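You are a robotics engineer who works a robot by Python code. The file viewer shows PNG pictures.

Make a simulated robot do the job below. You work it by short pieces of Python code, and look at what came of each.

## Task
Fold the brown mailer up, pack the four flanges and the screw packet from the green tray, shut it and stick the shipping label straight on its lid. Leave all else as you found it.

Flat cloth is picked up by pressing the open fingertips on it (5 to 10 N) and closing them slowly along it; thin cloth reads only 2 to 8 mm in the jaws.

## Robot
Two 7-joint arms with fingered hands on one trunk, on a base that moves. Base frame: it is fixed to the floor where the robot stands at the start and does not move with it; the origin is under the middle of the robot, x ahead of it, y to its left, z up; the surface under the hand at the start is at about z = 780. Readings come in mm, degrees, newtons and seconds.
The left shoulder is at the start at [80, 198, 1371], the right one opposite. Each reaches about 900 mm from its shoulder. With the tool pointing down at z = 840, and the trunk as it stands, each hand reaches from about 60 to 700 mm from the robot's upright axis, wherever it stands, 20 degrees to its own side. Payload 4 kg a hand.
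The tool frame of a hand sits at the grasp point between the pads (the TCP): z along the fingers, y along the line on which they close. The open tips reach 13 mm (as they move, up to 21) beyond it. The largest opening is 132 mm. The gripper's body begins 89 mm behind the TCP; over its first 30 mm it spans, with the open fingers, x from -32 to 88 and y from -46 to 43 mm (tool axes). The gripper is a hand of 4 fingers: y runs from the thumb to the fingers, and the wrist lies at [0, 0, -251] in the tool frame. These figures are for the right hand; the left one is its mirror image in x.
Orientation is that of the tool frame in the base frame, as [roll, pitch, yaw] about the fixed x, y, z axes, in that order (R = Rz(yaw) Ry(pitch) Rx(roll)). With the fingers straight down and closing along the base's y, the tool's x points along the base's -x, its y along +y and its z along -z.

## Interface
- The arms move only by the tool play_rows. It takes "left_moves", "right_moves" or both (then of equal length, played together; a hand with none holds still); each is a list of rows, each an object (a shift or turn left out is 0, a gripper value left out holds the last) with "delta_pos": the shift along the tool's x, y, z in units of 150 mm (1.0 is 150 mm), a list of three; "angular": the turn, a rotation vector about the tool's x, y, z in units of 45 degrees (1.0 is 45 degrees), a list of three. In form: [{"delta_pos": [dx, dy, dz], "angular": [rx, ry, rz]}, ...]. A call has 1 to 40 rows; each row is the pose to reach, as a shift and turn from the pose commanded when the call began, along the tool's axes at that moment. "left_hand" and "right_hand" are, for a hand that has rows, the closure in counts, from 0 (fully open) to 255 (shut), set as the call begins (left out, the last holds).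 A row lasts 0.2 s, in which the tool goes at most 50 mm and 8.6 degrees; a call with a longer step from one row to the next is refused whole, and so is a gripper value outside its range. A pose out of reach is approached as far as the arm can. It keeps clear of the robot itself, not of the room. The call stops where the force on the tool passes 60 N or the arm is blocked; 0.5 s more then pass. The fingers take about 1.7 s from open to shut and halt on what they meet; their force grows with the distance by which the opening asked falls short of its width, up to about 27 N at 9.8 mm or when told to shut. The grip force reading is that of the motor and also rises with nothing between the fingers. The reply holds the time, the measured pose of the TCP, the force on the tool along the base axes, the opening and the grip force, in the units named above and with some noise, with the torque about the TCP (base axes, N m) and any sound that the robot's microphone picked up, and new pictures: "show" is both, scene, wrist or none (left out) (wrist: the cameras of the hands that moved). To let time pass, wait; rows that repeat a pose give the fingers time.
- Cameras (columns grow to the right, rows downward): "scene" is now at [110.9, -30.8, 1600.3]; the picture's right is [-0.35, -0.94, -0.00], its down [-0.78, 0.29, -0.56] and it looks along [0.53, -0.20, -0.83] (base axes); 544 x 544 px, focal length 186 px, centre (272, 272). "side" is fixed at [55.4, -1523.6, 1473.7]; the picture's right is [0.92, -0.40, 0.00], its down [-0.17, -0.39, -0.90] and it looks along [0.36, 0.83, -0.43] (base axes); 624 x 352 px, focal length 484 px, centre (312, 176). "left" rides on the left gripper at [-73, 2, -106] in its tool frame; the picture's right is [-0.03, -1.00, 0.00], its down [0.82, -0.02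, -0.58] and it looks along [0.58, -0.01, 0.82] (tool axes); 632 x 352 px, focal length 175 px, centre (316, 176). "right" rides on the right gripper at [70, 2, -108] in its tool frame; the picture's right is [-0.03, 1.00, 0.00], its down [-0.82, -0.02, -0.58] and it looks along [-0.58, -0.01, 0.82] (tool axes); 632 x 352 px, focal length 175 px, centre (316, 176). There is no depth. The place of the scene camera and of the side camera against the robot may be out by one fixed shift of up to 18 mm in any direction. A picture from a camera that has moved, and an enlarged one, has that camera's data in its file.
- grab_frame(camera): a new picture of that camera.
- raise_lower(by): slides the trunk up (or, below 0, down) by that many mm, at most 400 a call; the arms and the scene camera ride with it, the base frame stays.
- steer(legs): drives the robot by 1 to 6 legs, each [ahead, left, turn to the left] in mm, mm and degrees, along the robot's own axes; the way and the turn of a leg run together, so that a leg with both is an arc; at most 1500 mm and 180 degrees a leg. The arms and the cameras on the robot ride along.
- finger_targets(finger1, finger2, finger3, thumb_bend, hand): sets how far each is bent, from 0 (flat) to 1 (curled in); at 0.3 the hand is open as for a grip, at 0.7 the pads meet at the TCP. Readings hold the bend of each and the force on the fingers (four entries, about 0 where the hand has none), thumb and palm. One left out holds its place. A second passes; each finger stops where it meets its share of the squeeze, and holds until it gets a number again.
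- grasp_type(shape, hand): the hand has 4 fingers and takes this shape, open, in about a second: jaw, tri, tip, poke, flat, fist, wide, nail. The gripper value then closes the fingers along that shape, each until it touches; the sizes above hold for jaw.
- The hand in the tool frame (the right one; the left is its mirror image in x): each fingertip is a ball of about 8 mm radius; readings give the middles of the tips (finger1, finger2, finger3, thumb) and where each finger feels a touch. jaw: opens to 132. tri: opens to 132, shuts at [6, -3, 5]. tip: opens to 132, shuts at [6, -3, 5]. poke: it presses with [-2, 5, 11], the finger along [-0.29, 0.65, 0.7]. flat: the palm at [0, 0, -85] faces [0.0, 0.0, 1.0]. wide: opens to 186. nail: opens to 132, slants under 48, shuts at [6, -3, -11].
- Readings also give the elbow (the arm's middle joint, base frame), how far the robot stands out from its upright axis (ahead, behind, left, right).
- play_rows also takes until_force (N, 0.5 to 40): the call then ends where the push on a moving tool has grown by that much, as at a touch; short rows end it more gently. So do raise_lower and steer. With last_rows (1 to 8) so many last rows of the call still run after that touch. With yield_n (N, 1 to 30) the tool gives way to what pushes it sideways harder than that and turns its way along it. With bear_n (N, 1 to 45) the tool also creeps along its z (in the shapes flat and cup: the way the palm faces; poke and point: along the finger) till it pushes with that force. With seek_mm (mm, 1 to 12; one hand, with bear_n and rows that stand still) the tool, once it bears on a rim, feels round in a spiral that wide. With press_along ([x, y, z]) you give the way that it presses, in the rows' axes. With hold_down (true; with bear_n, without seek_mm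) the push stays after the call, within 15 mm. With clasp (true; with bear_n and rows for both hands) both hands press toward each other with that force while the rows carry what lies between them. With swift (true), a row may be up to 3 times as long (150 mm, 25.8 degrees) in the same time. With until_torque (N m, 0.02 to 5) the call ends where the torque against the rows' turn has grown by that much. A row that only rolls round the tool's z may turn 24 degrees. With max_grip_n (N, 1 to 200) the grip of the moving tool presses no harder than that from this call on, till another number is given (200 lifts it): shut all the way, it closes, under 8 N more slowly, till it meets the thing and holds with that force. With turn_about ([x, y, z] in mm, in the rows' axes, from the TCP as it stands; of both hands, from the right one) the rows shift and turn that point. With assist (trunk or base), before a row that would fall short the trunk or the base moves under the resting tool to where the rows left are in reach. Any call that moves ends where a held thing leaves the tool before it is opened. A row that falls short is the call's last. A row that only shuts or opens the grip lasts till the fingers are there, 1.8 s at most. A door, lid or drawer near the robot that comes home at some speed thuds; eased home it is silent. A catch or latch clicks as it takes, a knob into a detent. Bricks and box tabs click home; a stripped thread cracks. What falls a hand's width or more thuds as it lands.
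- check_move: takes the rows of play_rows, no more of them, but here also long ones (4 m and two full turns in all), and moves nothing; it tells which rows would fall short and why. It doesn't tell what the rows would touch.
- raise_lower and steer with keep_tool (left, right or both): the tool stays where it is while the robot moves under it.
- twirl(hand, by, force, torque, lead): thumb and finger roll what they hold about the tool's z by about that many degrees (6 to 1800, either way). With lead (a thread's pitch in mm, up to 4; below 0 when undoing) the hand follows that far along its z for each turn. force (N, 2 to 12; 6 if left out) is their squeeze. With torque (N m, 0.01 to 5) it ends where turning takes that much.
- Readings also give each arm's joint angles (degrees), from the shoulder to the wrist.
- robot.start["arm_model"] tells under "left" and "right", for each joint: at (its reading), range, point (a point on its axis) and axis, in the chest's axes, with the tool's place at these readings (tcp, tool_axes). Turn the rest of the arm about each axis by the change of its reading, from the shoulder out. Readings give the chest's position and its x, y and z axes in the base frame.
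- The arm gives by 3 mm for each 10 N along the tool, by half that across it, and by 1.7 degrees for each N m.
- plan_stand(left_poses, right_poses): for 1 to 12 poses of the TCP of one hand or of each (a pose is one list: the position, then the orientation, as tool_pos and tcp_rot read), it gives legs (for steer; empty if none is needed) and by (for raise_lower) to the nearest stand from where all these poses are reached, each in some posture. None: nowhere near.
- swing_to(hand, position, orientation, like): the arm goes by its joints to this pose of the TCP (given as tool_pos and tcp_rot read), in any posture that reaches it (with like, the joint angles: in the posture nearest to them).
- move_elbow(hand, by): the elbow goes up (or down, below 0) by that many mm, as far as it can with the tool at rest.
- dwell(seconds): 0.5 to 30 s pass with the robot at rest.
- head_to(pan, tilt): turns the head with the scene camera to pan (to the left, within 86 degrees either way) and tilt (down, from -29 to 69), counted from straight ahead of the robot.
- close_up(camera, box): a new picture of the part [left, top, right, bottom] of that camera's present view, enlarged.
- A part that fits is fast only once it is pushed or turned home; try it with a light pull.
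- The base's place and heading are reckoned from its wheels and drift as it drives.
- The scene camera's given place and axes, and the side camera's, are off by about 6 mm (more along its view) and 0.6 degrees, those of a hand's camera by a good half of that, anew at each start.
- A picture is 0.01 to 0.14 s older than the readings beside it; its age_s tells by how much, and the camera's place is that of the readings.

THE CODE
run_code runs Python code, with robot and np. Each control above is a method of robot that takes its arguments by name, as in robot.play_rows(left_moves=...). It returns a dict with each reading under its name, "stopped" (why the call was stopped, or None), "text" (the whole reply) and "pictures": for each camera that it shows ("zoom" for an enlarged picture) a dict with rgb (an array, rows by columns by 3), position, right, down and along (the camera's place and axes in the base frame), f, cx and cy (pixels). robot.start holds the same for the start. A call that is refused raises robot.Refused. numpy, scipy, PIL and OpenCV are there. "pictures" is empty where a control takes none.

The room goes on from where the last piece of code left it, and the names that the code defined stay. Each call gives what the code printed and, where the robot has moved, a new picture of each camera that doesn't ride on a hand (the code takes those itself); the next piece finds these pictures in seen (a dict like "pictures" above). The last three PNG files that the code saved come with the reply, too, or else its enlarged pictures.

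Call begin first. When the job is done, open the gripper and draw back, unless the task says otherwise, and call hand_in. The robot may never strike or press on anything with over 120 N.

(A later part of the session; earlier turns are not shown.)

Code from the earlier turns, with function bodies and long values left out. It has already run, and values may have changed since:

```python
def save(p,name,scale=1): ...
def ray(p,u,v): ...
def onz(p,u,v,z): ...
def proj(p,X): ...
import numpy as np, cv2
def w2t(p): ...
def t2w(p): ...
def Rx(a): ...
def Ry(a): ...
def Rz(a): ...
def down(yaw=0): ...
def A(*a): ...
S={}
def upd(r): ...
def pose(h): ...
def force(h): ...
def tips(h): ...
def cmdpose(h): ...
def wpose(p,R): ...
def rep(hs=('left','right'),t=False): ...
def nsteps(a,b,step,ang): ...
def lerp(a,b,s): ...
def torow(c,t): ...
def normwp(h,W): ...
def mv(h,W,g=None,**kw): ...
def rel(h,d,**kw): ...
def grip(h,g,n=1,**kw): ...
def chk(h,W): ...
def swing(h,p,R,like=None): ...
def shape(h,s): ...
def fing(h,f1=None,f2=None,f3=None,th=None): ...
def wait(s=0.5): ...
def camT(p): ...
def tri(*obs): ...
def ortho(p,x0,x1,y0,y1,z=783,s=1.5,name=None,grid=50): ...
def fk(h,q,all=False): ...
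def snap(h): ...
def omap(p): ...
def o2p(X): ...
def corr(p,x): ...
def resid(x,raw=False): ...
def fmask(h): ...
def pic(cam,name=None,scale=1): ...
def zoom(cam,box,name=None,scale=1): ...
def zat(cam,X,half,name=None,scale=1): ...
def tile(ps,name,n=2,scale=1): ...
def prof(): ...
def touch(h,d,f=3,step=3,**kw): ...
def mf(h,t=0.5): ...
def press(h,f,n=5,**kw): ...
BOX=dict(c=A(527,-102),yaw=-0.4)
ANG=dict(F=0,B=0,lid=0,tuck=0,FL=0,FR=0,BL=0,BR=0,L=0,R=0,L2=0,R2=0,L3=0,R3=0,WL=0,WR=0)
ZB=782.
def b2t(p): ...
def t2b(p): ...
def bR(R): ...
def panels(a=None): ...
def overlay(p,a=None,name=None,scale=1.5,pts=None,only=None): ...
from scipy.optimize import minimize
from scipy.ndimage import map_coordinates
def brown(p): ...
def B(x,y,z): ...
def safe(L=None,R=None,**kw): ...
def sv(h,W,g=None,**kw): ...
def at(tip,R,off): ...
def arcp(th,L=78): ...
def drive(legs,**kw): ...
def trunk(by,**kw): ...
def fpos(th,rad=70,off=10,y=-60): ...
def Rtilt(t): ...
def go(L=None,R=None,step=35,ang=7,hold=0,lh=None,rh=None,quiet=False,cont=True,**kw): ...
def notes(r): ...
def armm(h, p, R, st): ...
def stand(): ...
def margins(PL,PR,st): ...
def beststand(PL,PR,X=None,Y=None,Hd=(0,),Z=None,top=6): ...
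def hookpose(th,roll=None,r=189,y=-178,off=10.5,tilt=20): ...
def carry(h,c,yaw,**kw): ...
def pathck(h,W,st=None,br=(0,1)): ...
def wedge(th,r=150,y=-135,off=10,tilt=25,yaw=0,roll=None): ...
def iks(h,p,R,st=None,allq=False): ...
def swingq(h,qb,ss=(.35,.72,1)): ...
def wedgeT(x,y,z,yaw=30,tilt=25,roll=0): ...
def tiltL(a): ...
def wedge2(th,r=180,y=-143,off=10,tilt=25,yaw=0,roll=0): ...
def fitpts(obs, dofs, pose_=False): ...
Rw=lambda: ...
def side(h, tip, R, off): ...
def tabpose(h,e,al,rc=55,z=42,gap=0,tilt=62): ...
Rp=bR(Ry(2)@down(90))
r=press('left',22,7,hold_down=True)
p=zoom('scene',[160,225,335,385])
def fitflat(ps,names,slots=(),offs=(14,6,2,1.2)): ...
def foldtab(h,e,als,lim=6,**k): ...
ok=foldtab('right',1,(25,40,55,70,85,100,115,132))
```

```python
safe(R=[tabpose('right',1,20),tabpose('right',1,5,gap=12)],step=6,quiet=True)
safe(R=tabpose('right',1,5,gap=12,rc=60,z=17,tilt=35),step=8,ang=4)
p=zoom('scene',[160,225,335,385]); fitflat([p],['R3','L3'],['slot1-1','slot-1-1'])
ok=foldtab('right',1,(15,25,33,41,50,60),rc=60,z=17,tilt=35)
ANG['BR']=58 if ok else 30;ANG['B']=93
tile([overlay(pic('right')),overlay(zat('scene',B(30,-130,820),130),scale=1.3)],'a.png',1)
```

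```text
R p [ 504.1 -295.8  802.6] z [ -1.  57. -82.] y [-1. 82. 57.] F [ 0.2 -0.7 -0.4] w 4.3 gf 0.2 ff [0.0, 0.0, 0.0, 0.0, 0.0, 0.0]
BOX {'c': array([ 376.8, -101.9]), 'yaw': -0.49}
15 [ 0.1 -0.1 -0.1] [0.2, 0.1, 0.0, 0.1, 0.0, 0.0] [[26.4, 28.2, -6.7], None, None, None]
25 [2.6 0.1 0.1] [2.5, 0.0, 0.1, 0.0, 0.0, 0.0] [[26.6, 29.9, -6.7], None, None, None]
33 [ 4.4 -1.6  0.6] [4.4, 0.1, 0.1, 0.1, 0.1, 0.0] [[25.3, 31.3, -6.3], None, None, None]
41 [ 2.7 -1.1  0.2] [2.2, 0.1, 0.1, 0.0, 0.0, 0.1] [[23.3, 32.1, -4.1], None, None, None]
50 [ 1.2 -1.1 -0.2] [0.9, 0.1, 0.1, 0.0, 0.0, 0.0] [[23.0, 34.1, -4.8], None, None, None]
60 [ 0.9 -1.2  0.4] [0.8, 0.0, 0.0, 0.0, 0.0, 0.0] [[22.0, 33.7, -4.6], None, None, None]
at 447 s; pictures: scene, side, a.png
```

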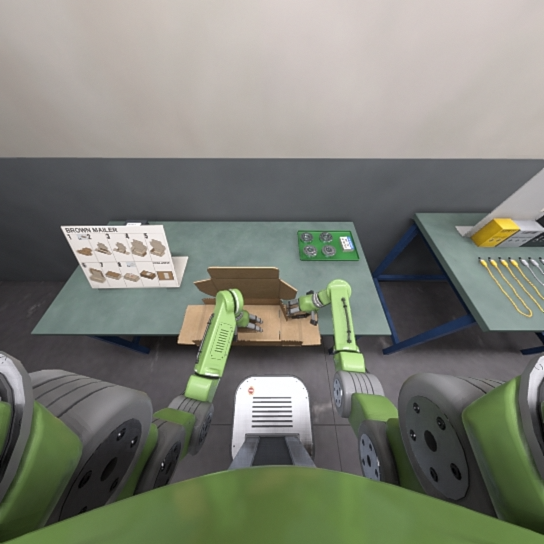

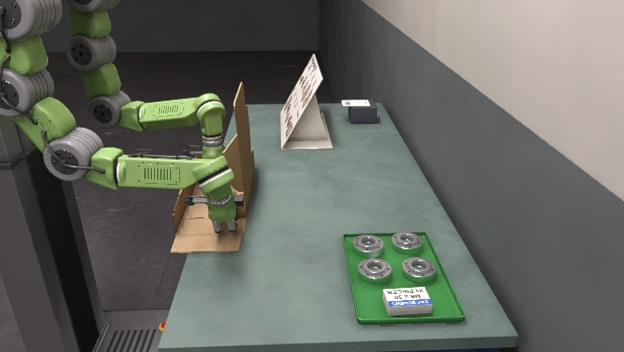

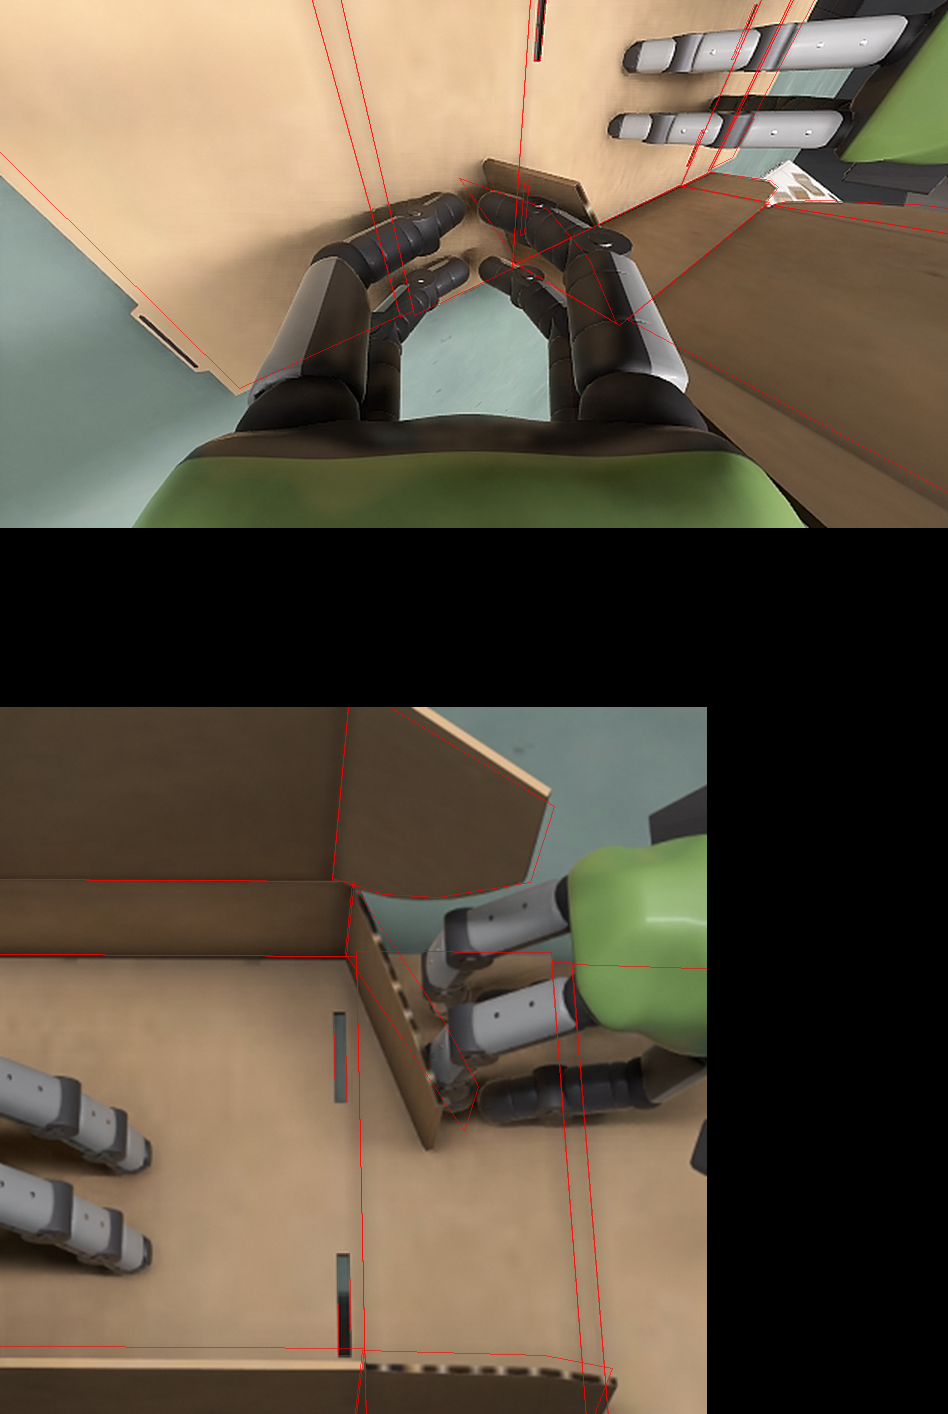

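```python
def finishtab(h,e,top=132):
    for al,z,t in [(72,24,46),(85,32,58)]:
        if not foldtab(h,e,(al,),rc=56,z=z,tilt=t): return False
    return foldtab(h,e,(100,115,top),rc=55,z=36,tilt=62)
ok=finishtab('right',1)
ANG['BR']=130
a=overlay(pic('right'))
safe(R=[tabpose('right',1,al,z=36) for al in (115,100,85)]+[tabpose('right',1,85,gap=35,z=36)],step=8)
ANG['BR']=95
tile([a,overlay(zat('scene',B(30,-130,820),130),scale=1.3)],'a.png',1)
```

```text
72 [ 0.1 -0.1 -0.3] [0.7, 0.1, 0.1, 0.1, 0.0, 0.0] [[20.7, 32.5, -2.7], None, None, None]
85 [ 0.1 -0.5 -0.3] [0.6, 0.1, 0.0, 0.0, 0.0, 0.0] [[20.7, 15.3, 11.2], None, None, None]
100 [-0.2 -1.6 -0.7] [0.0, 1.3, 0.0, 0.1, 0.0, 0.0] [None, [-23.3, 14.6, 9.7], None, None]
115 [-0.2 -0.8  0.5] [0.0, 0.9, 0.0, 0.0, 0.0, 0.0] [None, [-23.1, 11.5, 15.8], None, None]
132 [-0.5 -1.6  0.1] [0.0, 1.2, 0.0, 0.1, 0.1, 0.1] [None, [-23.7, 8.2, 14.8], None, None]
R p [ 412.9 -291.7  819.7] z [  1.  88. -47.] y [ 1. 47. 88.] F [-0.2 -0.2  0. ] w 4.1 gf 0.0 ff [0.1, 0.0, 0.0, 0.0, 0.1, 0.0]
at 459 s; pictures: scene, side, a.png
```

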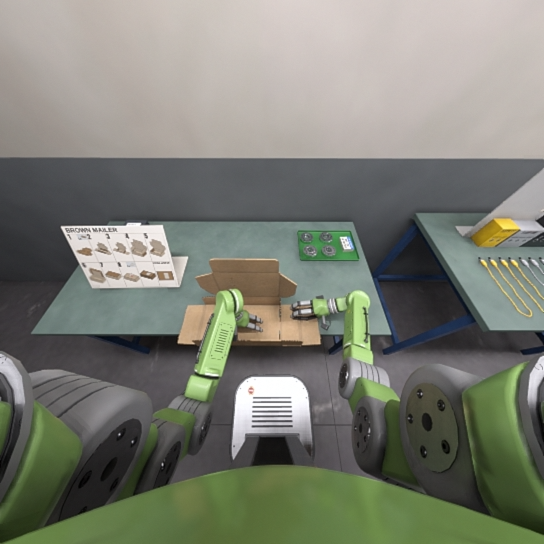

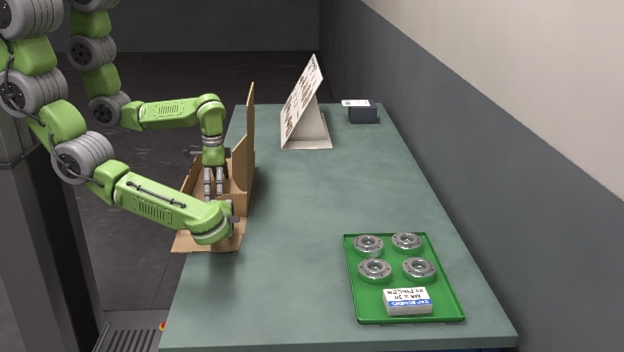

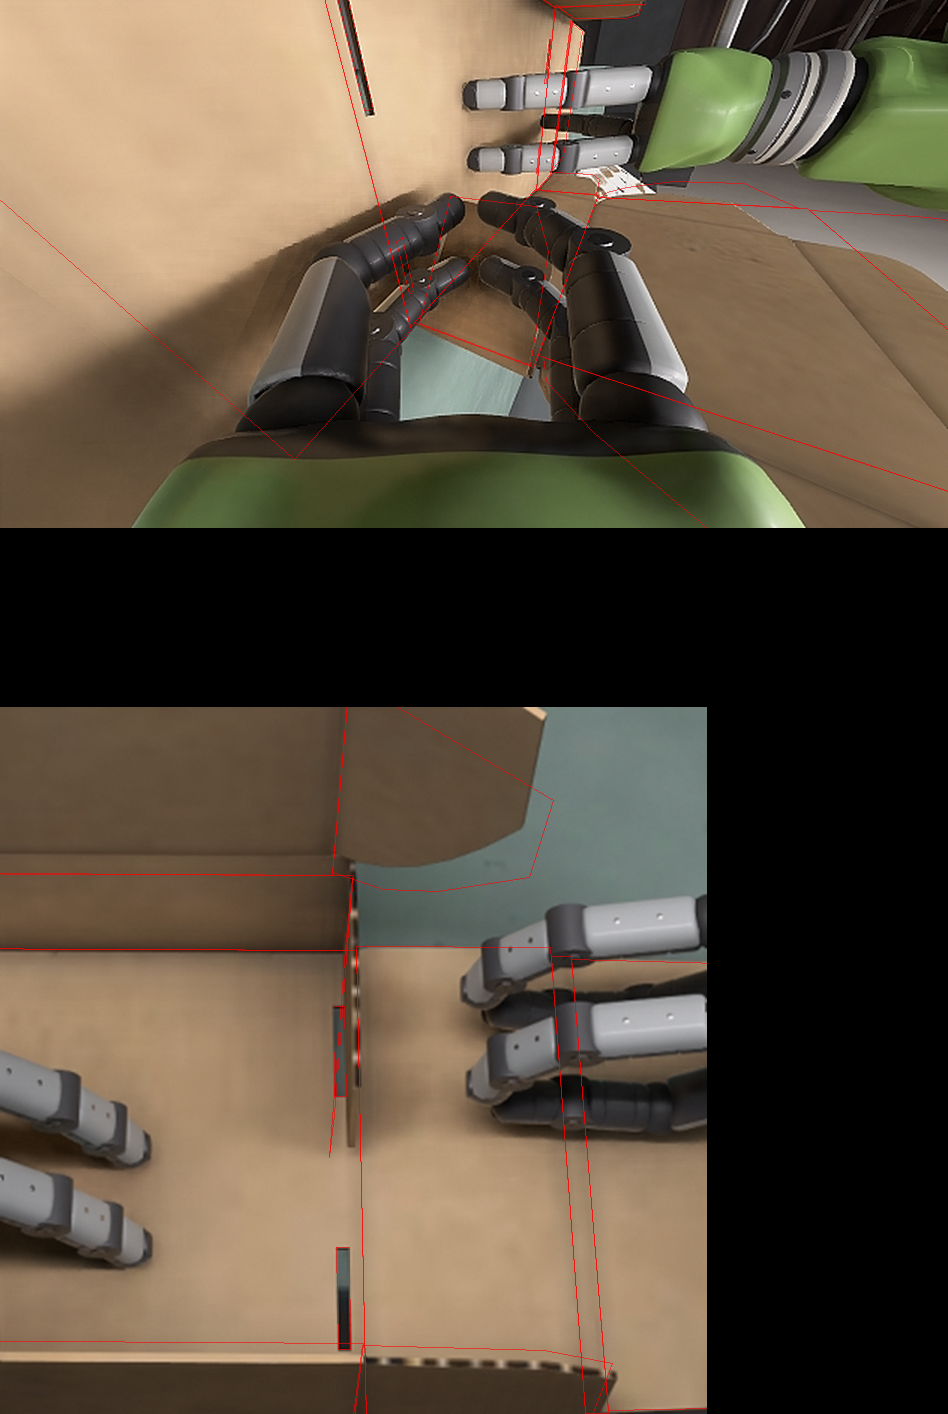

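```python
ANG.update(BR=90,B=89,lid=1)
W=tabpose('right',-1,0,gap=12,rc=60,z=17,tilt=35)
Wa=side('right',(30,-270,ZB+50),Rx(45)@down(0),(0,0,5)); Wb=side('right',(-130,-270,ZB+50),Rx(35)@down(0),(0,0,5))
pathck('right',[Wa,Wb,W],br=(1,))
safe(R=[Wa,Wb,W],step=20)
ok=foldtab('right',-1,(8,16,24,32,41,50,60),rc=60,z=17,tilt=38,lim=7)
if ok: ok=finishtab('right',-1,136)
ANG['FR']=133 if ok else 30
tile([overlay(pic('right')),overlay(zat('scene',B(0,-130,820),130),scale=1.3)],'a.png',1)
```

```text
[ 404. -376.  836.]   21 [  26  -25   72   29   81 -120  -77]
[ 244. -374.  836.]   -5 [  37  -72   89   56   67 -118  -89]
[ 248. -293.  803.]    0 [  15  -65   69   70   66 -102  -79]
Traceback (most recent call last):
  File "code58", line 6, in <module>
    safe(R=[Wa,Wb,W],step=20)
    ~~~~^^^^^^^^^^^^^^^^^^^^^
  File "code21", line 9, in safe
    if not t.startswith('every row is in reach'): raise RuntimeError('check: '+t)
                                                  ^^^^^^^^^^^^^^^^^^^^^^^^^^^^^^^
RuntimeError: check: right hand would fall short: row 3 (row 3: the arm would meet the robot's body; short by 48.0 mm and 0.0 degrees; no clear posture reaches the last pose from here; it does with the base 0.0 mm ahead and 100.0 to the left; it does with the tool turned by [-14.0, 5.0, 0.0] degrees about the base axes; with assist the robot looks for a place from which the rows are in reach)
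right fingertips at the last pose, as now bent (base frame): [[118.0, -344.0, 805.0], [152.0, -355.0, 804.0], [146.0, -372.0, 793.0], [112.0, -360.0, 792.0]]
at 459 s; pictures: scene, side
```

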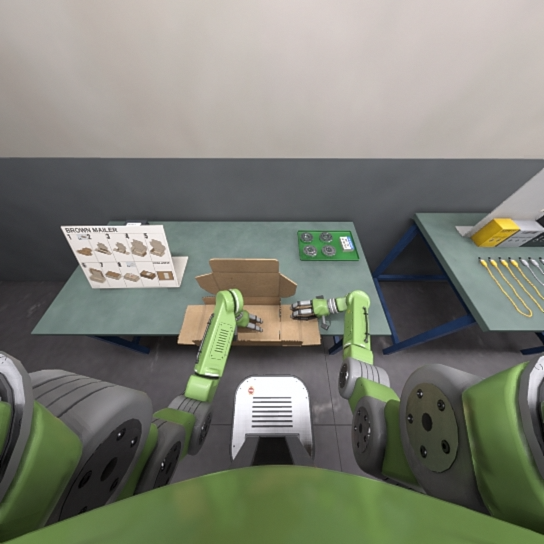

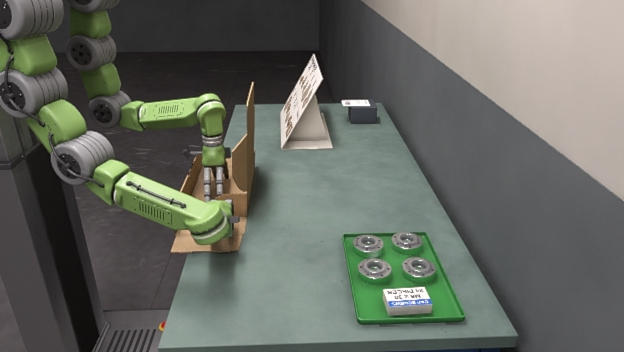

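```python
HO=A(-18,-30.3,-11)
def hookp(h,th,x=-63,r=151,off=11,tilt=20):
    t=np.radians(th); return side(h,(x,-134-r*np.cos(t)-off*np.sin(t),ZB+r*np.sin(t)-off*np.cos(t)),Rx(tilt)@down(0),HO)
def holdp(h,z=790,y=38,x=-15): return side(h,(x,-y,z),down(0),(0,0,0))
def plist(h): return [tabpose(h,-1,0,gap=12,rc=60,z=17,tilt=35),tabpose(h,-1,130,z=36),tabpose(h,1,0,gap=12,rc=60,z=17,tilt=35),tabpose(h,1,90,z=36),hookp(h,0),hookp(h,90,x=-30),side(h,(0,-120,920),down(0),(0,0,0)),side(h,(0,-120,810),down(0),(0,0,0)),holdp(h),holdp(h,905)]
for X in (-130,-100,-70):
  for Z in (1300,1350,1400):
    st=A(X,-102,0,Z); print(X,Z,[int(iks('right',*w,st)[1][0]) for w in plist('right')],[int(iks('left',*w,st)[0][0]) for w in plist('left')])
```

```text
-130 1300 [18, 20, 4, 17, 23, 10, 12, 24, 27, 14] [8, 0, -6, 0, 13, 10, 12, 22, 22, 14]
-130 1350 [22, 22, -11, 5, 28, 15, 18, 28, 28, 19] [2, 3, -14, 2, 8, 13, 18, 22, 19, 19]
-130 1400 [26, 11, -29, -17, 32, 21, 22, 29, 25, 25] [-3, 6, -32, -19, 2, 13, 22, 16, 14, 22]
-100 1300 [13, 19, 14, 19, 22, 8, 10, 22, 22, 12] [8, 0, -7, 0, 14, 7, 10, 22, 22, 12]
-100 1350 [16, 22, 4, 14, 26, 14, 16, 27, 23, 18] [5, 1, -4, 1, 9, 13, 16, 22, 20, 18]
-100 1400 [20, 16, -14, -3, 30, 20, 21, 28, 25, 22] [-1, 4, -16, -5, 2, 13, 21, 17, 15, 22]
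-70 1300 [7, 19, 20, 18, 17, 8, 8, 21, 17, 10] [7, -1, -5, -2, 14, 7, 8, 21, 18, 10]
-70 1350 [10, 21, 13, 19, 20, 13, 14, 21, 18, 16] [7, 0, -8, 0, 10, 13, 14, 21, 18, 16]
-70 1400 [15, 20, 1, 8, 25, 15, 19, 23, 20, 17] [0, 3, -3, 3, 3, 13, 20, 18, 16, 18]
at 459 s; pictures: none, as the robot has not moved
```

```python
safe(R=[side('right',(20,-270,ZB+60),Rx(50)@down(0),(0,0,5)),side('right',(0,-340,ZB+120),Rx(35)@down(0),(0,0,5))])
safe(L=[pose('left')[0]+A(0,0,30),pose('left')[0]+A(-10,-20,135)],step=20)
drive([[-92,0,0],[0,95,0]]); print(stand()); rep()
p=zoom('scene',[185,200,360,360]); fitflat([p],['R3','L3'],['slot1-1','slot-1-1']); overlay(p,name='a.png')
pathck('left',plist('left'),br=(0,))
```

```text
R p [ 374.5 -444.4  905.2] z [  1.  57. -82.] y [ 1. 82. 57.] F [ 0.8 -0.  -0.4] w 4.1 gf 0.1 ff [0.0, 0.0, 0.0, 0.0, 0.0, 0.0]
L p [354.6 -83.6 921.4] z [   1.   -2. -100.] y [  -0. -100.    2.] F [ 0.4 -0.1 -0.1] w 159.2 gf 0.1 ff [0.0, 0.0, 0.0, 0.0, 0.0, 0.0]
robot [ -92.2 -105.8] -20.3
[ -92.7 -101.8    0.1 1362. ]
L p [262.8  11.2 921.1] z [   1.   -2. -100.] y [  -0. -100.    2.] F [-0.8  0.8 -1.5] w 159.2 gf 0.0 ff [0.0, 0.0, 0.0, 0.0, 0.0, 0.0]
R p [ 285.  -350.3  906.2] z [  0.  58. -82.] y [ 1. 82. 57.] F [0.4 0.3 0.8] w 4.1 gf 0.0 ff [0.0, 0.1, 0.1, 0.0, 0.0, 0.0]
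BOX {'c': array([400.8, -99.3]), 'yaw': -5.66}
[293. 105. 803.]    5 [ 25  -4  13  83 157 140  11]
[384.  21. 820.]    0 [  19   17   37    5 -164  115   13]
[547.  80. 803.]  -26 [  12   59  -12   19 -176   96   33]
[447.  45. 820.]  -11 [  19   50  -12   21 -165  115   12]
[345. 160. 771.]    7 [ 22  -2  25  65 157 120  22]
[364.  18. 933.]   13 [  1 -22  70  59 149 137  38]
[413.  20. 920.]   19 [-10 -13  76  37 136 125  51]
[413.  20. 810.]   20 [-10  -2  41  53 143 112  58]
[390. -60. 790.]   18 [-21   1  34  55 145 110  70]
[390. -60. 905.]   20 [-21 -13  74  37 138 121  64]
at 467 s; pictures: scene, side, a.png
```

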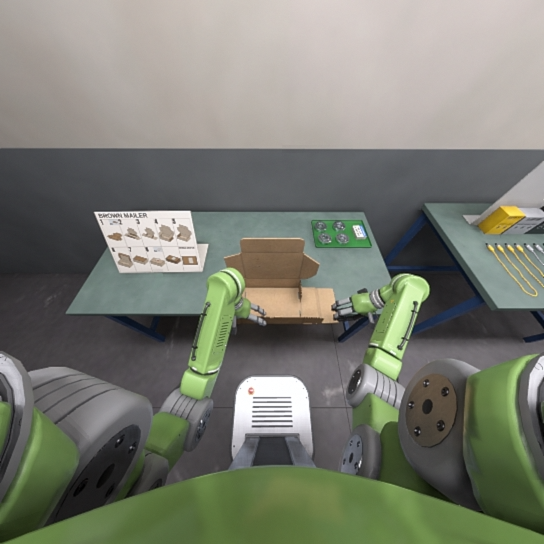

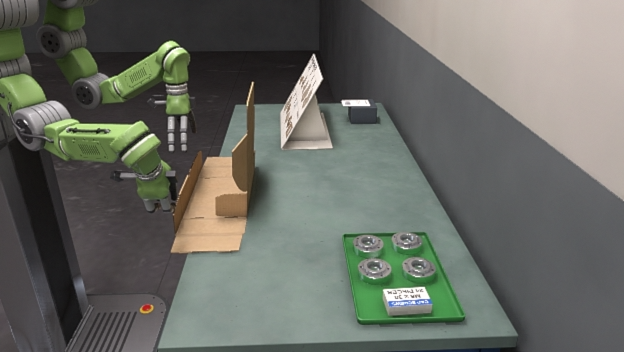

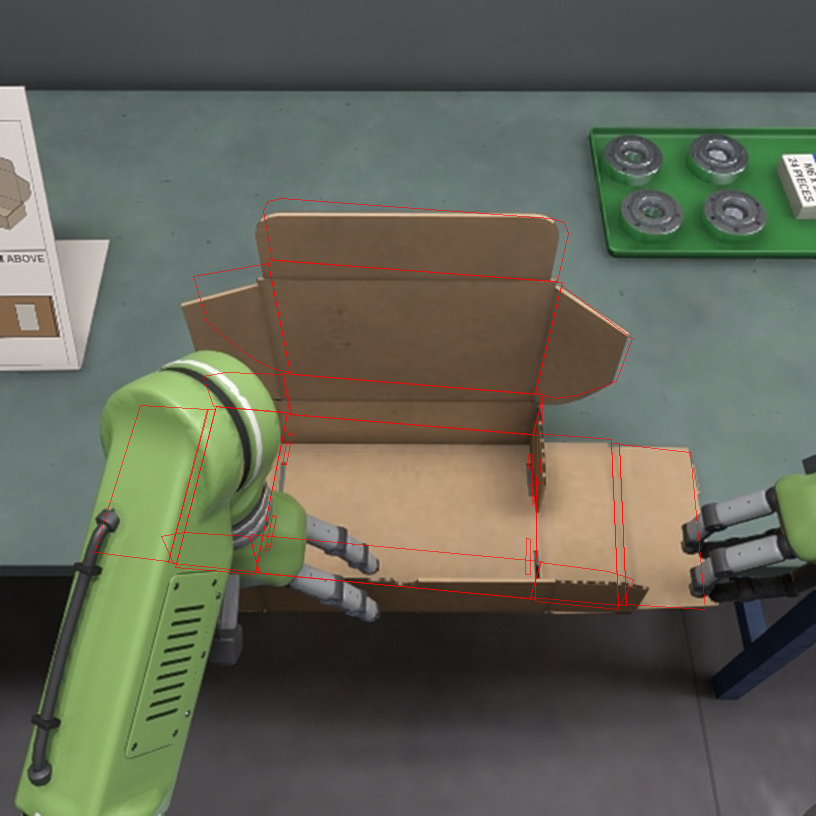

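```python
BOX['c']=A(376.8,-101.9);BOX['yaw']=-0.5
pa=(A(260,130,960),down(180))
qa=iks('left',*pa)[0][1]; qb=iks('left',*pa)[1][1]; print(qa,qb)
for s in np.linspace(0,1,9): 
    p_,R_,pts=fk('left',qa+(qb-qa)*s,True); print(p_,R_[:,2]*100,pts[3],pts[5])
pathck('left',plist('left'),br=(1,))
s0=pic('scene'); sd=pic('side')
print(tri((s0,*proj(s0,A(680,215,1050))),(sd,316,54)))
zoom('scene',[80,195,215,285],'a.png')
```

```text
[  6.8 -55.6  85.9  79.8 124.3 142.3  27.5] [   6.8  -55.6   85.9   79.8   55.6 -142.3  -41.2]
[260.  129.2 959.2] [  -0.1   -0.  -100. ] [ -36.7   93.8 1140.2] [ 260.3  129.1 1210.6]
[ 327.1  264.9 1009.9] [ 26.6  54.  -79.9] [ -36.7   93.8 1140.2] [ 260.3  129.1 1210.6]
[ 399.8  322.  1129.8] [ 55.5  76.7 -32.2] [ -36.7   93.8 1140.2] [ 260.3  129.1 1210.6]
[ 460.9  275.9 1248. ] [79.8 58.4 14.8] [ -36.7   93.8 1140.2] [ 260.3  129.1 1210.6]
[ 494.9  156.9 1296.7] [93.3 11.1 34.2] [ -36.7   93.8 1140.2] [ 260.3  129.1 1210.7]
[ 489.7   33.2 1248. ] [ 91.3 -38.1  14.8] [ -36.7   93.8 1140.2] [ 260.3  129.1 1210.7]
[ 441.   -25.8 1129.7] [ 71.9 -61.6 -32.2] [ -36.7   93.8 1140.2] [ 260.3  129.1 1210.7]
[ 357.    12.7 1009.8] [ 38.5 -46.3 -79.9] [ -36.7   93.8 1140.2] [ 260.3  129.1 1210.7]
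[260.  129.  959.3] [  -0.1   -0.  -100. ] [ -36.7   93.8 1140.2] [ 260.3  129.1 1210.7]
[251.  92. 803.]   17 [  27  -41   76   42   68 -115  -83]
[349.  16. 820.]   21 [  21   -4   42   29   97 -120  -79]
[506.  89. 803.]    1 [ 15  49   2  13  62 -92 -90]
[410.  46. 820.]   10 [  22   22   23   17   93 -116  -86]
[298. 152. 771.]   27 [  24  -29   67   40   51 -105  -84]
[330.  11. 933.]   15 [   0  -34   75   66   70 -133  -36]
[378.  18. 920.]   16 [ -11  -21   74   51   48 -131  -31]
[378.  18. 810.]   26 [ -11  -18   66   38   33 -104  -46]
[362. -64. 790.]   23 [-23 -14  68  26  29 -96 -38]
[362. -64. 905.]   19 [ -23  -20   75   45   44 -125  -24]
[ 662.   200.7 1111.9]
at 467 s; pictures: a.png
```

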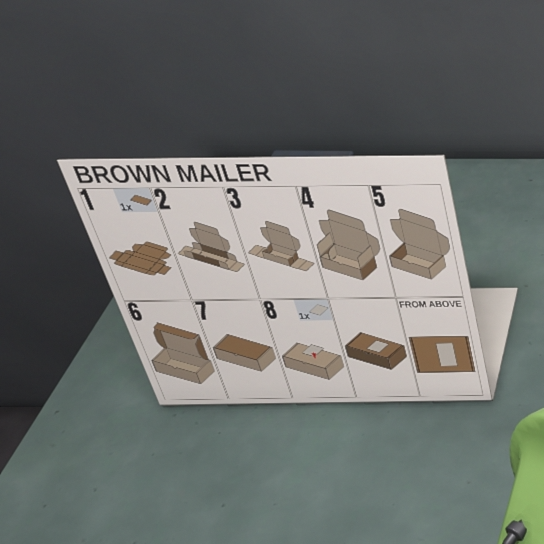

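```python
shape('left','jaw')
pa=(A(205,260,930),down(180))
safe(L=pa,lh=245)
qa=np.array(S['left_joint angles']); qb=iks('left',*pa)[1][1]; print(qa,qb)
P=np.array([fk('left',qa+(qb-qa)*s)[0] for s in np.linspace(0,1,11)]); print(P)
assert P[:,0].max()<470 and P[:,1].min()>115
swingq('left',qb,(.25,.5,.75,1))
fing('left',.22,.22,.22,.22)
safe(L=[(B(-30,260,905),bR(down(180))),holdp('left',905),holdp('left',800)])
r=press('left',22,7,hold_down=True); print(r.get('left_touch'))
safe(R=side('right',(-135,-270,ZB+70),Rx(35)@down(0),(0,0,5)))
p=zoom('scene',[185,200,360,360]); fitflat([p],['R3','L3'],['slot1-1'],offs=(5,2,1.2)); overlay(p,name='a.png')
```

```text
L p [204.3 258.9 928.7] z [   0.    0. -100.] y [   0. -100.   -0.] F [-0.2  0.8 -0.5] w 11.8 gf 1.9 ff [0.0, 0.0, 0.0, 0.0, 0.1, 0.1]
[ 37.4 -38.5  56.2  98.1 113.6 155.6 -13.8] [  36.5  -45.1   66.9   90.2   58.9 -146.5  -67.7]
[[ 202.6  260.9  929.6]
 [ 173.5  384.2  963.5]
 [ 178.3  475.5 1052.2]
 [ 221.7  510.6 1161.1]
 [ 294.9  484.4 1249.1]
 [ 376.2  411.7 1283. ]
 [ 437.8  321.2 1250. ]
 [ 454.7  244.4 1162.4]
 [ 414.6  205.2 1053.2]
 [ 323.5  212.6  963.9]
 [ 205.4  259.2  929.4]]
L p [ 195.3  501.  1106.3] z [ -3.  95. -30.] y [-84. -19. -51.] F [-0.5 -0.3  0.5] w 4.9 gf 0.0 ff [0.0, 0.0, 0.0, 0.0, 0.0, 0.0]
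  q [37.6, -31.2, 45.6, 105.2, 100.9, 83.2, -32.9]
Traceback (most recent call last):
  File "code62", line 8, in <module>
    swingq('left',qb,(.25,.5,.75,1))
    ~~~~~~^^^^^^^^^^^^^^^^^^^^^^^^^^
  File "code39", line 5, in swingq
    q=qa+(np.array(qb)-qa)*s; p_,R_=fk(h,q); swing(h,p_,R_,like=q); print('  q',S[h+'_joint angles'])
                                             ~~~~~^^^^^^^^^^^^^^^^
Refused: it found no way there; nothing moved
at 472 s; pictures: scene, side
```

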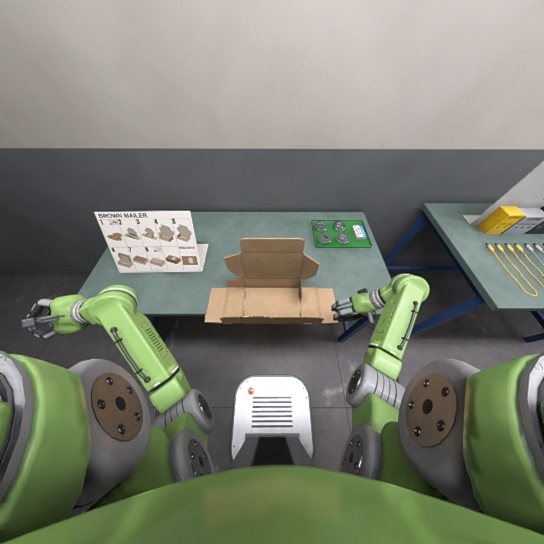

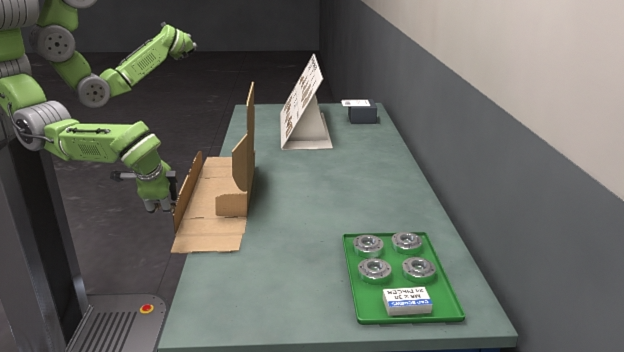

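```python
swingq('left',qb,(.5,.75,1))
fing('left',.22,.22,.22,.22)
p=zoom('scene',[185,200,360,360]); fitflat([p],['R3','L3'],['slot1-1','slot11'],offs=(5,2,1.2)); overlay(p,name='a.png')
safe(L=[(B(-30,260,905),bR(down(180))),holdp('left',905),holdp('left',800)])
r=press('left',22,7,hold_down=True); print(r.get('left_touch'))
safe(R=side('right',(-135,-270,ZB+70),Rx(35)@down(0),(0,0,5)))
```

```text
L p [ 443.8  302.  1246.6] z [95. 18. 25.] y [-26.   2.  96.] F [ 0.4  0.8 -0.7] w 4.9 gf 0.0 ff [0.1, 0.0, 0.0, 0.0, 0.1, 0.0]
  q [37.1, -38.7, 57.4, 97.6, 78.8, -31.6, -49.1]
L p [ 412.5  205.5 1043.2] z [ 82. -21. -54.] y [ 26. -70.  67.] F [-0.1  0.5  0.7] w 4.9 gf 0.0 ff [0.0, 0.1, 0.1, 0.1, 0.1, 0.0]
  q [37.0, -41.1, 60.9, 93.6, 69.7, -88.7, -59.7]
Traceback (most recent call last):
  File "code63", line 2, in <module>
    swingq('left',qb,(.5,.75,1))
    ~~~~~~^^^^^^^^^^^^^^^^^^^^^^
  File "code39", line 5, in swingq
    q=qa+(np.array(qb)-qa)*s; p_,R_=fk(h,q); swing(h,p_,R_,like=q); print('  q',S[h+'_joint angles'])
                                             ~~~~~^^^^^^^^^^^^^^^^
Refused: it found no way there; nothing moved
at 477 s; pictures: scene, side
```

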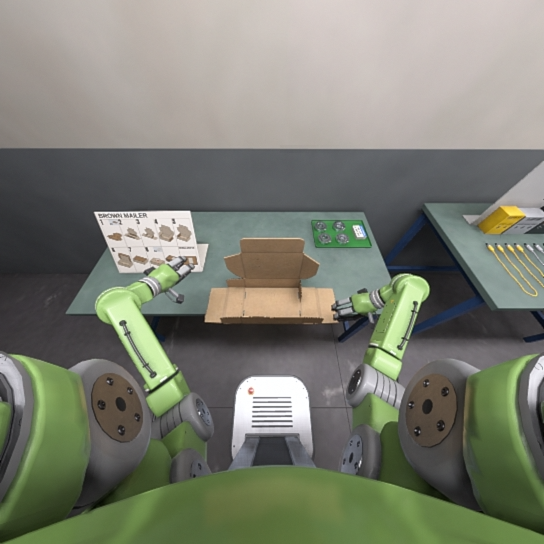

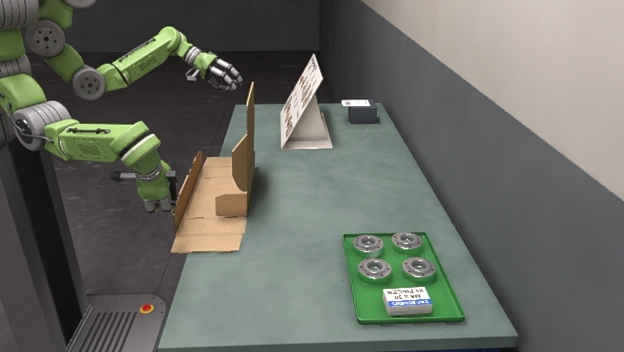

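```python
p=zoom('scene',[185,200,360,360]); fitflat([p],['R3','L3'],['slot1-1','slot11'],offs=(5,2,1.2)); overlay(p,name='a.png')
safe(L=[(A(340,200,920),down(180))]); print(S['left_joint angles'])
fing('left',.22,.22,.22,.22)
safe(L=[holdp('left',905),holdp('left',800)])
r=press('left',22,7,hold_down=True); print(r.get('left_touch'))
safe(R=side('right',(-135,-270,ZB+70),Rx(35)@down(0),(0,0,5)))
```

```text
BOX {'c': array([ 377.6, -101.4]), 'yaw': -0.52}
L p [339.8 201.1 918.8] z [  -1.    0. -100.] y [   1. -100.   -0.] F [ 0.3  0.3 -0.8] w 4.9 gf 0.0 ff [0.0, 0.0, 0.0, 0.0, 0.1, 0.0]
[16.7, -26.1, 68.9, 65.1, 52.5, -138.3, -53.8]
L p [362.4 -63.6 800.7] z [  -0.   -0. -100.] y [  -1. -100.    0.] F [ 1.   0.6 -0.6] w 150.4 gf 0.0 ff [0.0, 0.0, 0.0, 0.0, 0.1, 0.0]
L p [363.8 -63.7 791.5] z [   1.   -1. -100.] y [  -1. -100.    1.] F [-5.1  3.6 24.5] w 152.5 gf 12.0 ff [4.5, 7.9, 8.4, 0.0, 2.8, 0.0]
[[-17.4, 83.4, 6.7], [18.3, 82.0, 8.5], [17.7, -84.1, 7.0], [-19.4, -83.5, 6.3]]
R p [ 240.3 -374.5  856.4] z [  1.  58. -82.] y [ 1. 82. 58.] F [-0.6 -0.1  0. ] w 4.1 gf 0.1 ff [0.1, 0.0, 0.0, 0.0, 0.0, 0.1]
at 486 s; pictures: scene, side, a.png
```

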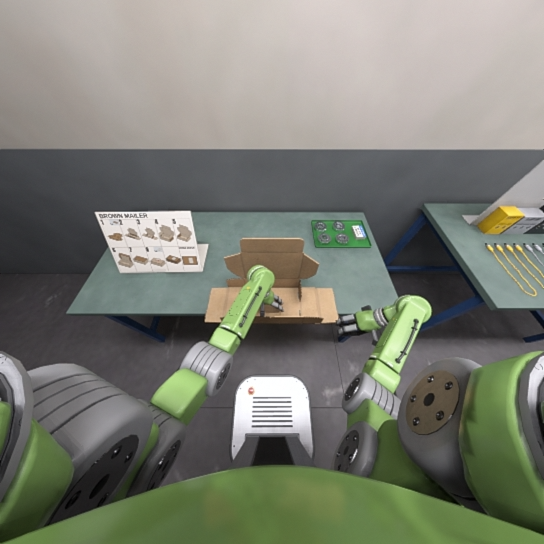

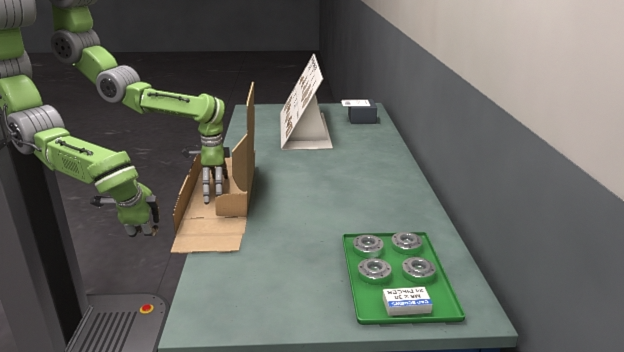

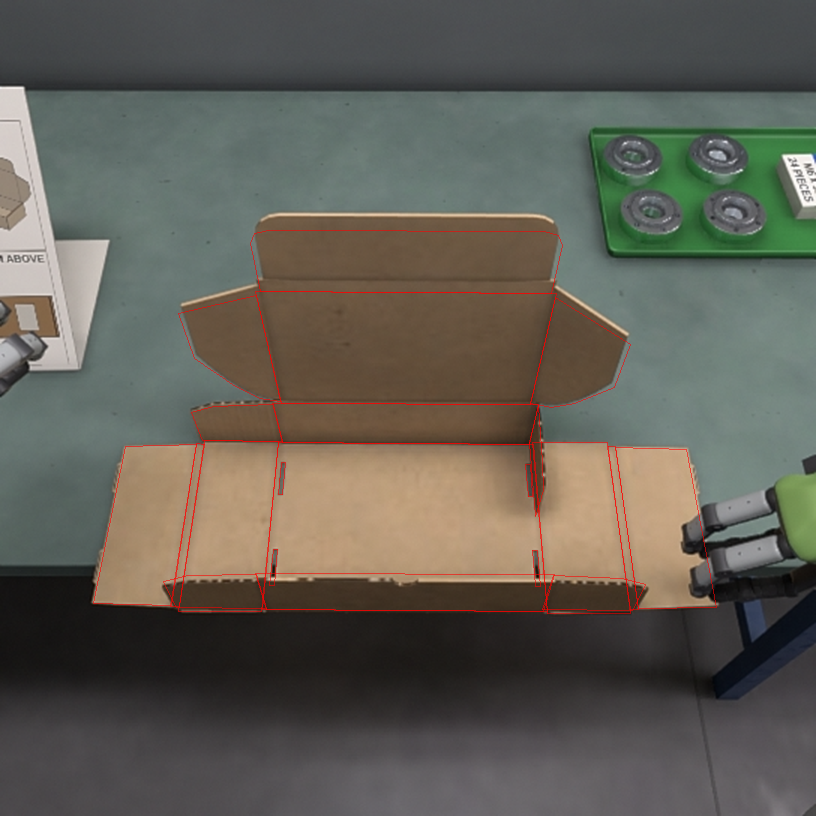

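```python
ANG.update(F=92,B=88,lid=-1)
safe(R=tabpose('right',-1,0,gap=12,rc=60,z=17,tilt=38),step=15)
ok=foldtab('right',-1,(8,16,24,32,41,50,60),rc=60,z=17,tilt=38,lim=7)
if ok: ok=finishtab('right',-1,136)
ANG['FR']=133 if ok else 30
a=overlay(pic('right'))
if ok:
    safe(R=[tabpose('right',-1,al,z=36) for al in (115,100,85)]+[tabpose('right',-1,85,gap=45,z=36)],step=8); ANG['FR']=92
tile([a,overlay(zat('scene',B(0,-130,820),130),scale=1.3)],'a.png',1)
```

```text
R p [ 249.  -292.8  803. ] z [  0.  61. -79.] y [ 2. 79. 61.] F [-0.4  0.4  0.8] w 4.1 gf 0.1 ff [0.0, 0.0, 0.0, 0.1, 0.0, 0.0]
8 [-0.5 -0.  -0.4] [0.1, 0.6, 0.0, 0.0, 0.1, 0.0] [None, [-26.4, 28.1, -9.2], None, None]
16 [-1.5 -0.1  0.1] [0.1, 1.7, 0.0, 0.0, 0.0, 0.0] [None, [-25.3, 28.7, -7.8], None, None]
24 [-6.5 -1.2  1.4] [0.0, 6.4, 0.0, 0.0, 0.0, 0.0] [None, [-24.2, 13.1, 8.1], None, None]
32 [-9.  -3.1  3.4] [0.0, 10.3, 0.0, 0.1, 0.0, 0.0] [None, [-24.2, 14.8, 7.9], None, None]
ABORT
at 493 s; pictures: scene, side, a.png
```

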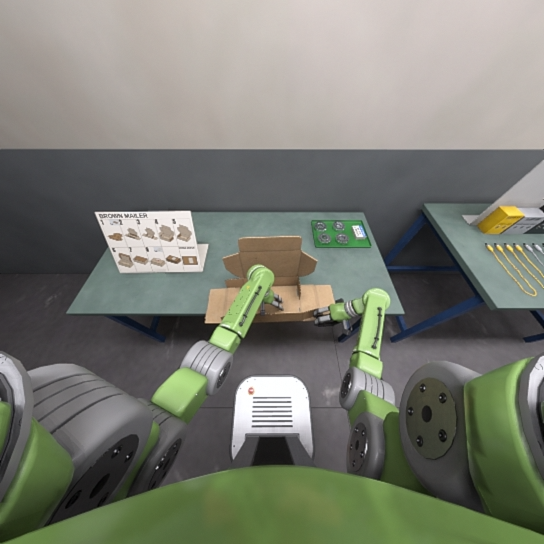

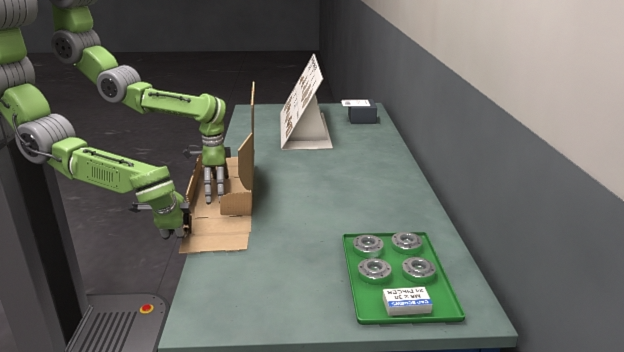

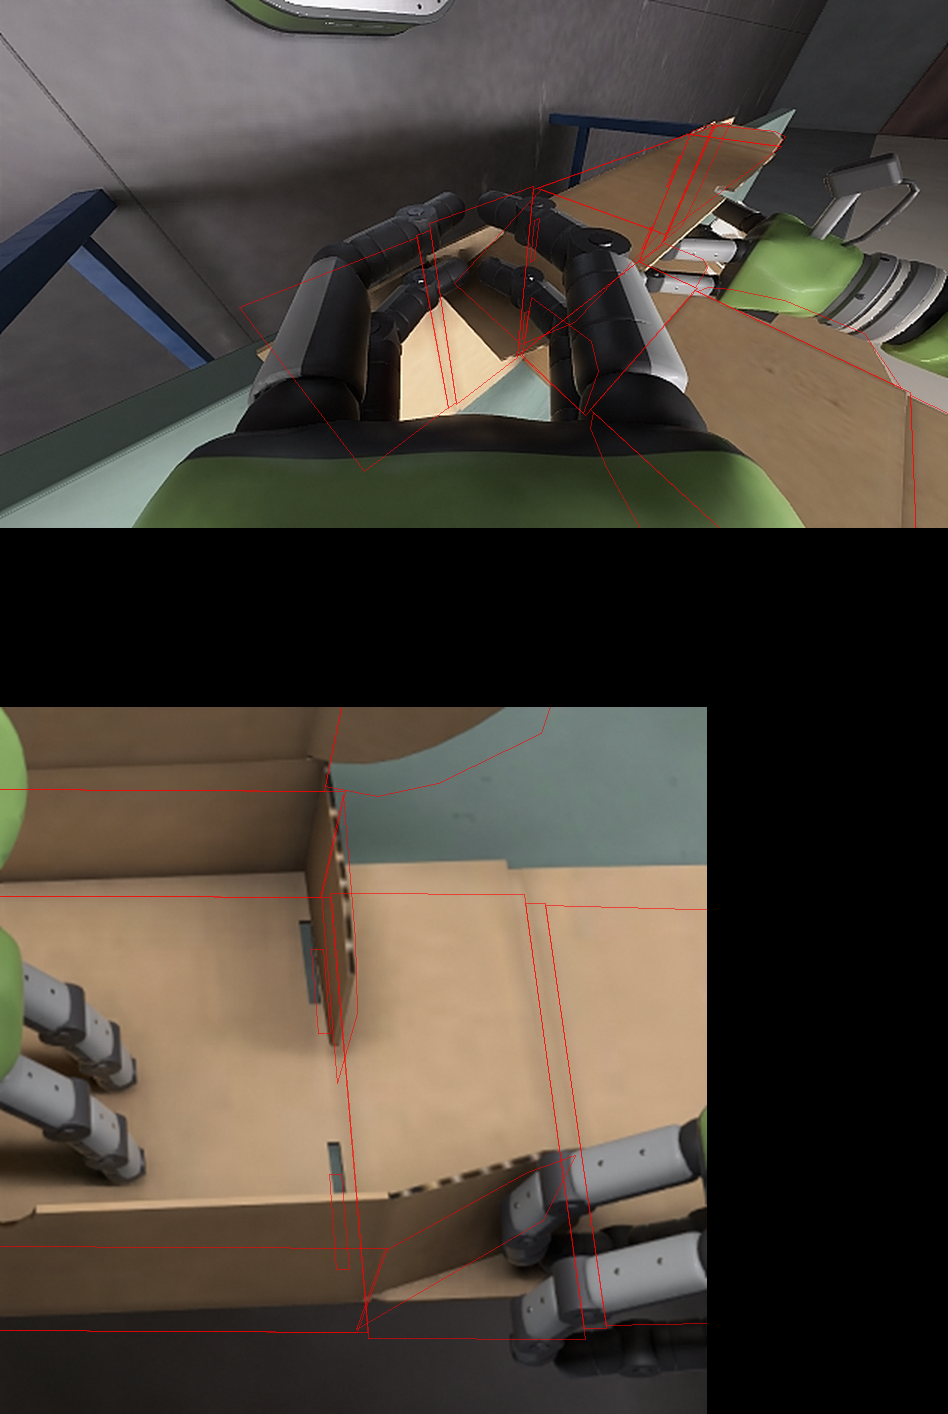

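```python
safe(R=[tabpose('right',-1,a_,gap=g_,rc=60,z=17,tilt=38) for a_,g_ in ((22,0),(10,5),(0,15))],step=6)
p=zoom('scene',[185,200,360,360]); BOX['yaw']=1.5;BOX['c']=A(381,-99); fitflat([p],['R3','L3'],['slot1-1'],offs=(8,4,2,1.2)); ANG['FR']=5
def tablow(h,e,al,r=67,z=15,gap=0,tilt=0,lean=6,ex=8):
    a=np.radians(al); d=A(-e*np.sin(a),-np.cos(a),0); n=A(e*np.cos(a),-np.sin(a),0)
    c=A(88.5*e,-129.5,ZB+z)+r*d+(10.5+gap)*n
    return side(h,c,Rz(-e*(al+ex))@Ry(e*lean)@Rx(tilt)@down(0),(18*e,-9.5,5))
def runpath(h,fn,als,lim=6,step=6,**k):
    for al in als:
        r=sv(h,fn(al),step=step,ang=4,quiet=True); f=mf(h); print(al,f,S[h+'_finger forces'],r.get(h+'_touch'))
        if np.linalg.norm(f)>lim: print('ABORT'); return False
    return True
safe(R=tablow('right',-1,0,gap=14),step=10,ang=5)
overlay(p,name='b.png')
ok=runpath('right',lambda a:tablow('right',-1,a),(8,16,22,28,35,44,55),lim=5.5)
ANG['FR']=55 if ok else 25
tile([overlay(pic('right')),overlay(zat('scene',B(0,-130,820),130),scale=1.3)],'a.png',1)
```

```text
R p [ 248.2 -291.8  804.4] z [  1.  61. -79.] y [ 1. 79. 61.] F [ 0.4 -0.2 -0.1] w 4.5 gf 0.0 ff [0.1, 0.0, 0.0, 0.1, 0.0, 0.0]
BOX {'c': array([ 384.6, -100.8]), 'yaw': 2.24}
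R p [ 260.6 -295.5  801.2] z [ 11.   2. -99.] y [-18.  98.  -0.] F [ 0.2 -0.7 -0.6] w 4.2 gf 0.1 ff [0.1, 0.1, 0.0, 0.0, 0.0, 0.0]
8 [-0.3  0.   0.3] [0.0, 0.0, 0.2, 0.1, 0.0, 0.0] None
16 [-0.5  0.1 -0.3] [0.0, 0.0, 0.4, 0.0, 0.0, 0.0] [None, None, [-27.0, -28.2, -7.7], None]
22 [-1.   0.  -0.6] [0.1, 0.0, 1.0, 0.1, 0.0, 0.1] [None, None, [-26.4, -28.8, -8.1], None]
28 [-0.9 -1.   0.6] [0.0, 0.0, 1.1, 0.0, 0.0, 0.1] [None, None, [-26.1, -27.9, -9.1], None]
35 [-1.2 -0.6  0.3] [0.1, 0.1, 1.1, 0.1, 0.0, 0.0] [None, None, [-25.2, -27.8, -9.7], None]
44 [-1.1 -0.5  0.1] [0.0, 0.0, 1.3, 0.1, 0.1, 0.1] [None, None, [-25.3, -28.3, -9.4], None]
55 [-0.7 -0.3 -0.3] [0.0, 0.1, 0.8, 0.0, 0.0, 0.0] [None, None, [-26.3, -27.7, -8.9], None]
at 508 s; pictures: scene, side, b.png, a.png
```

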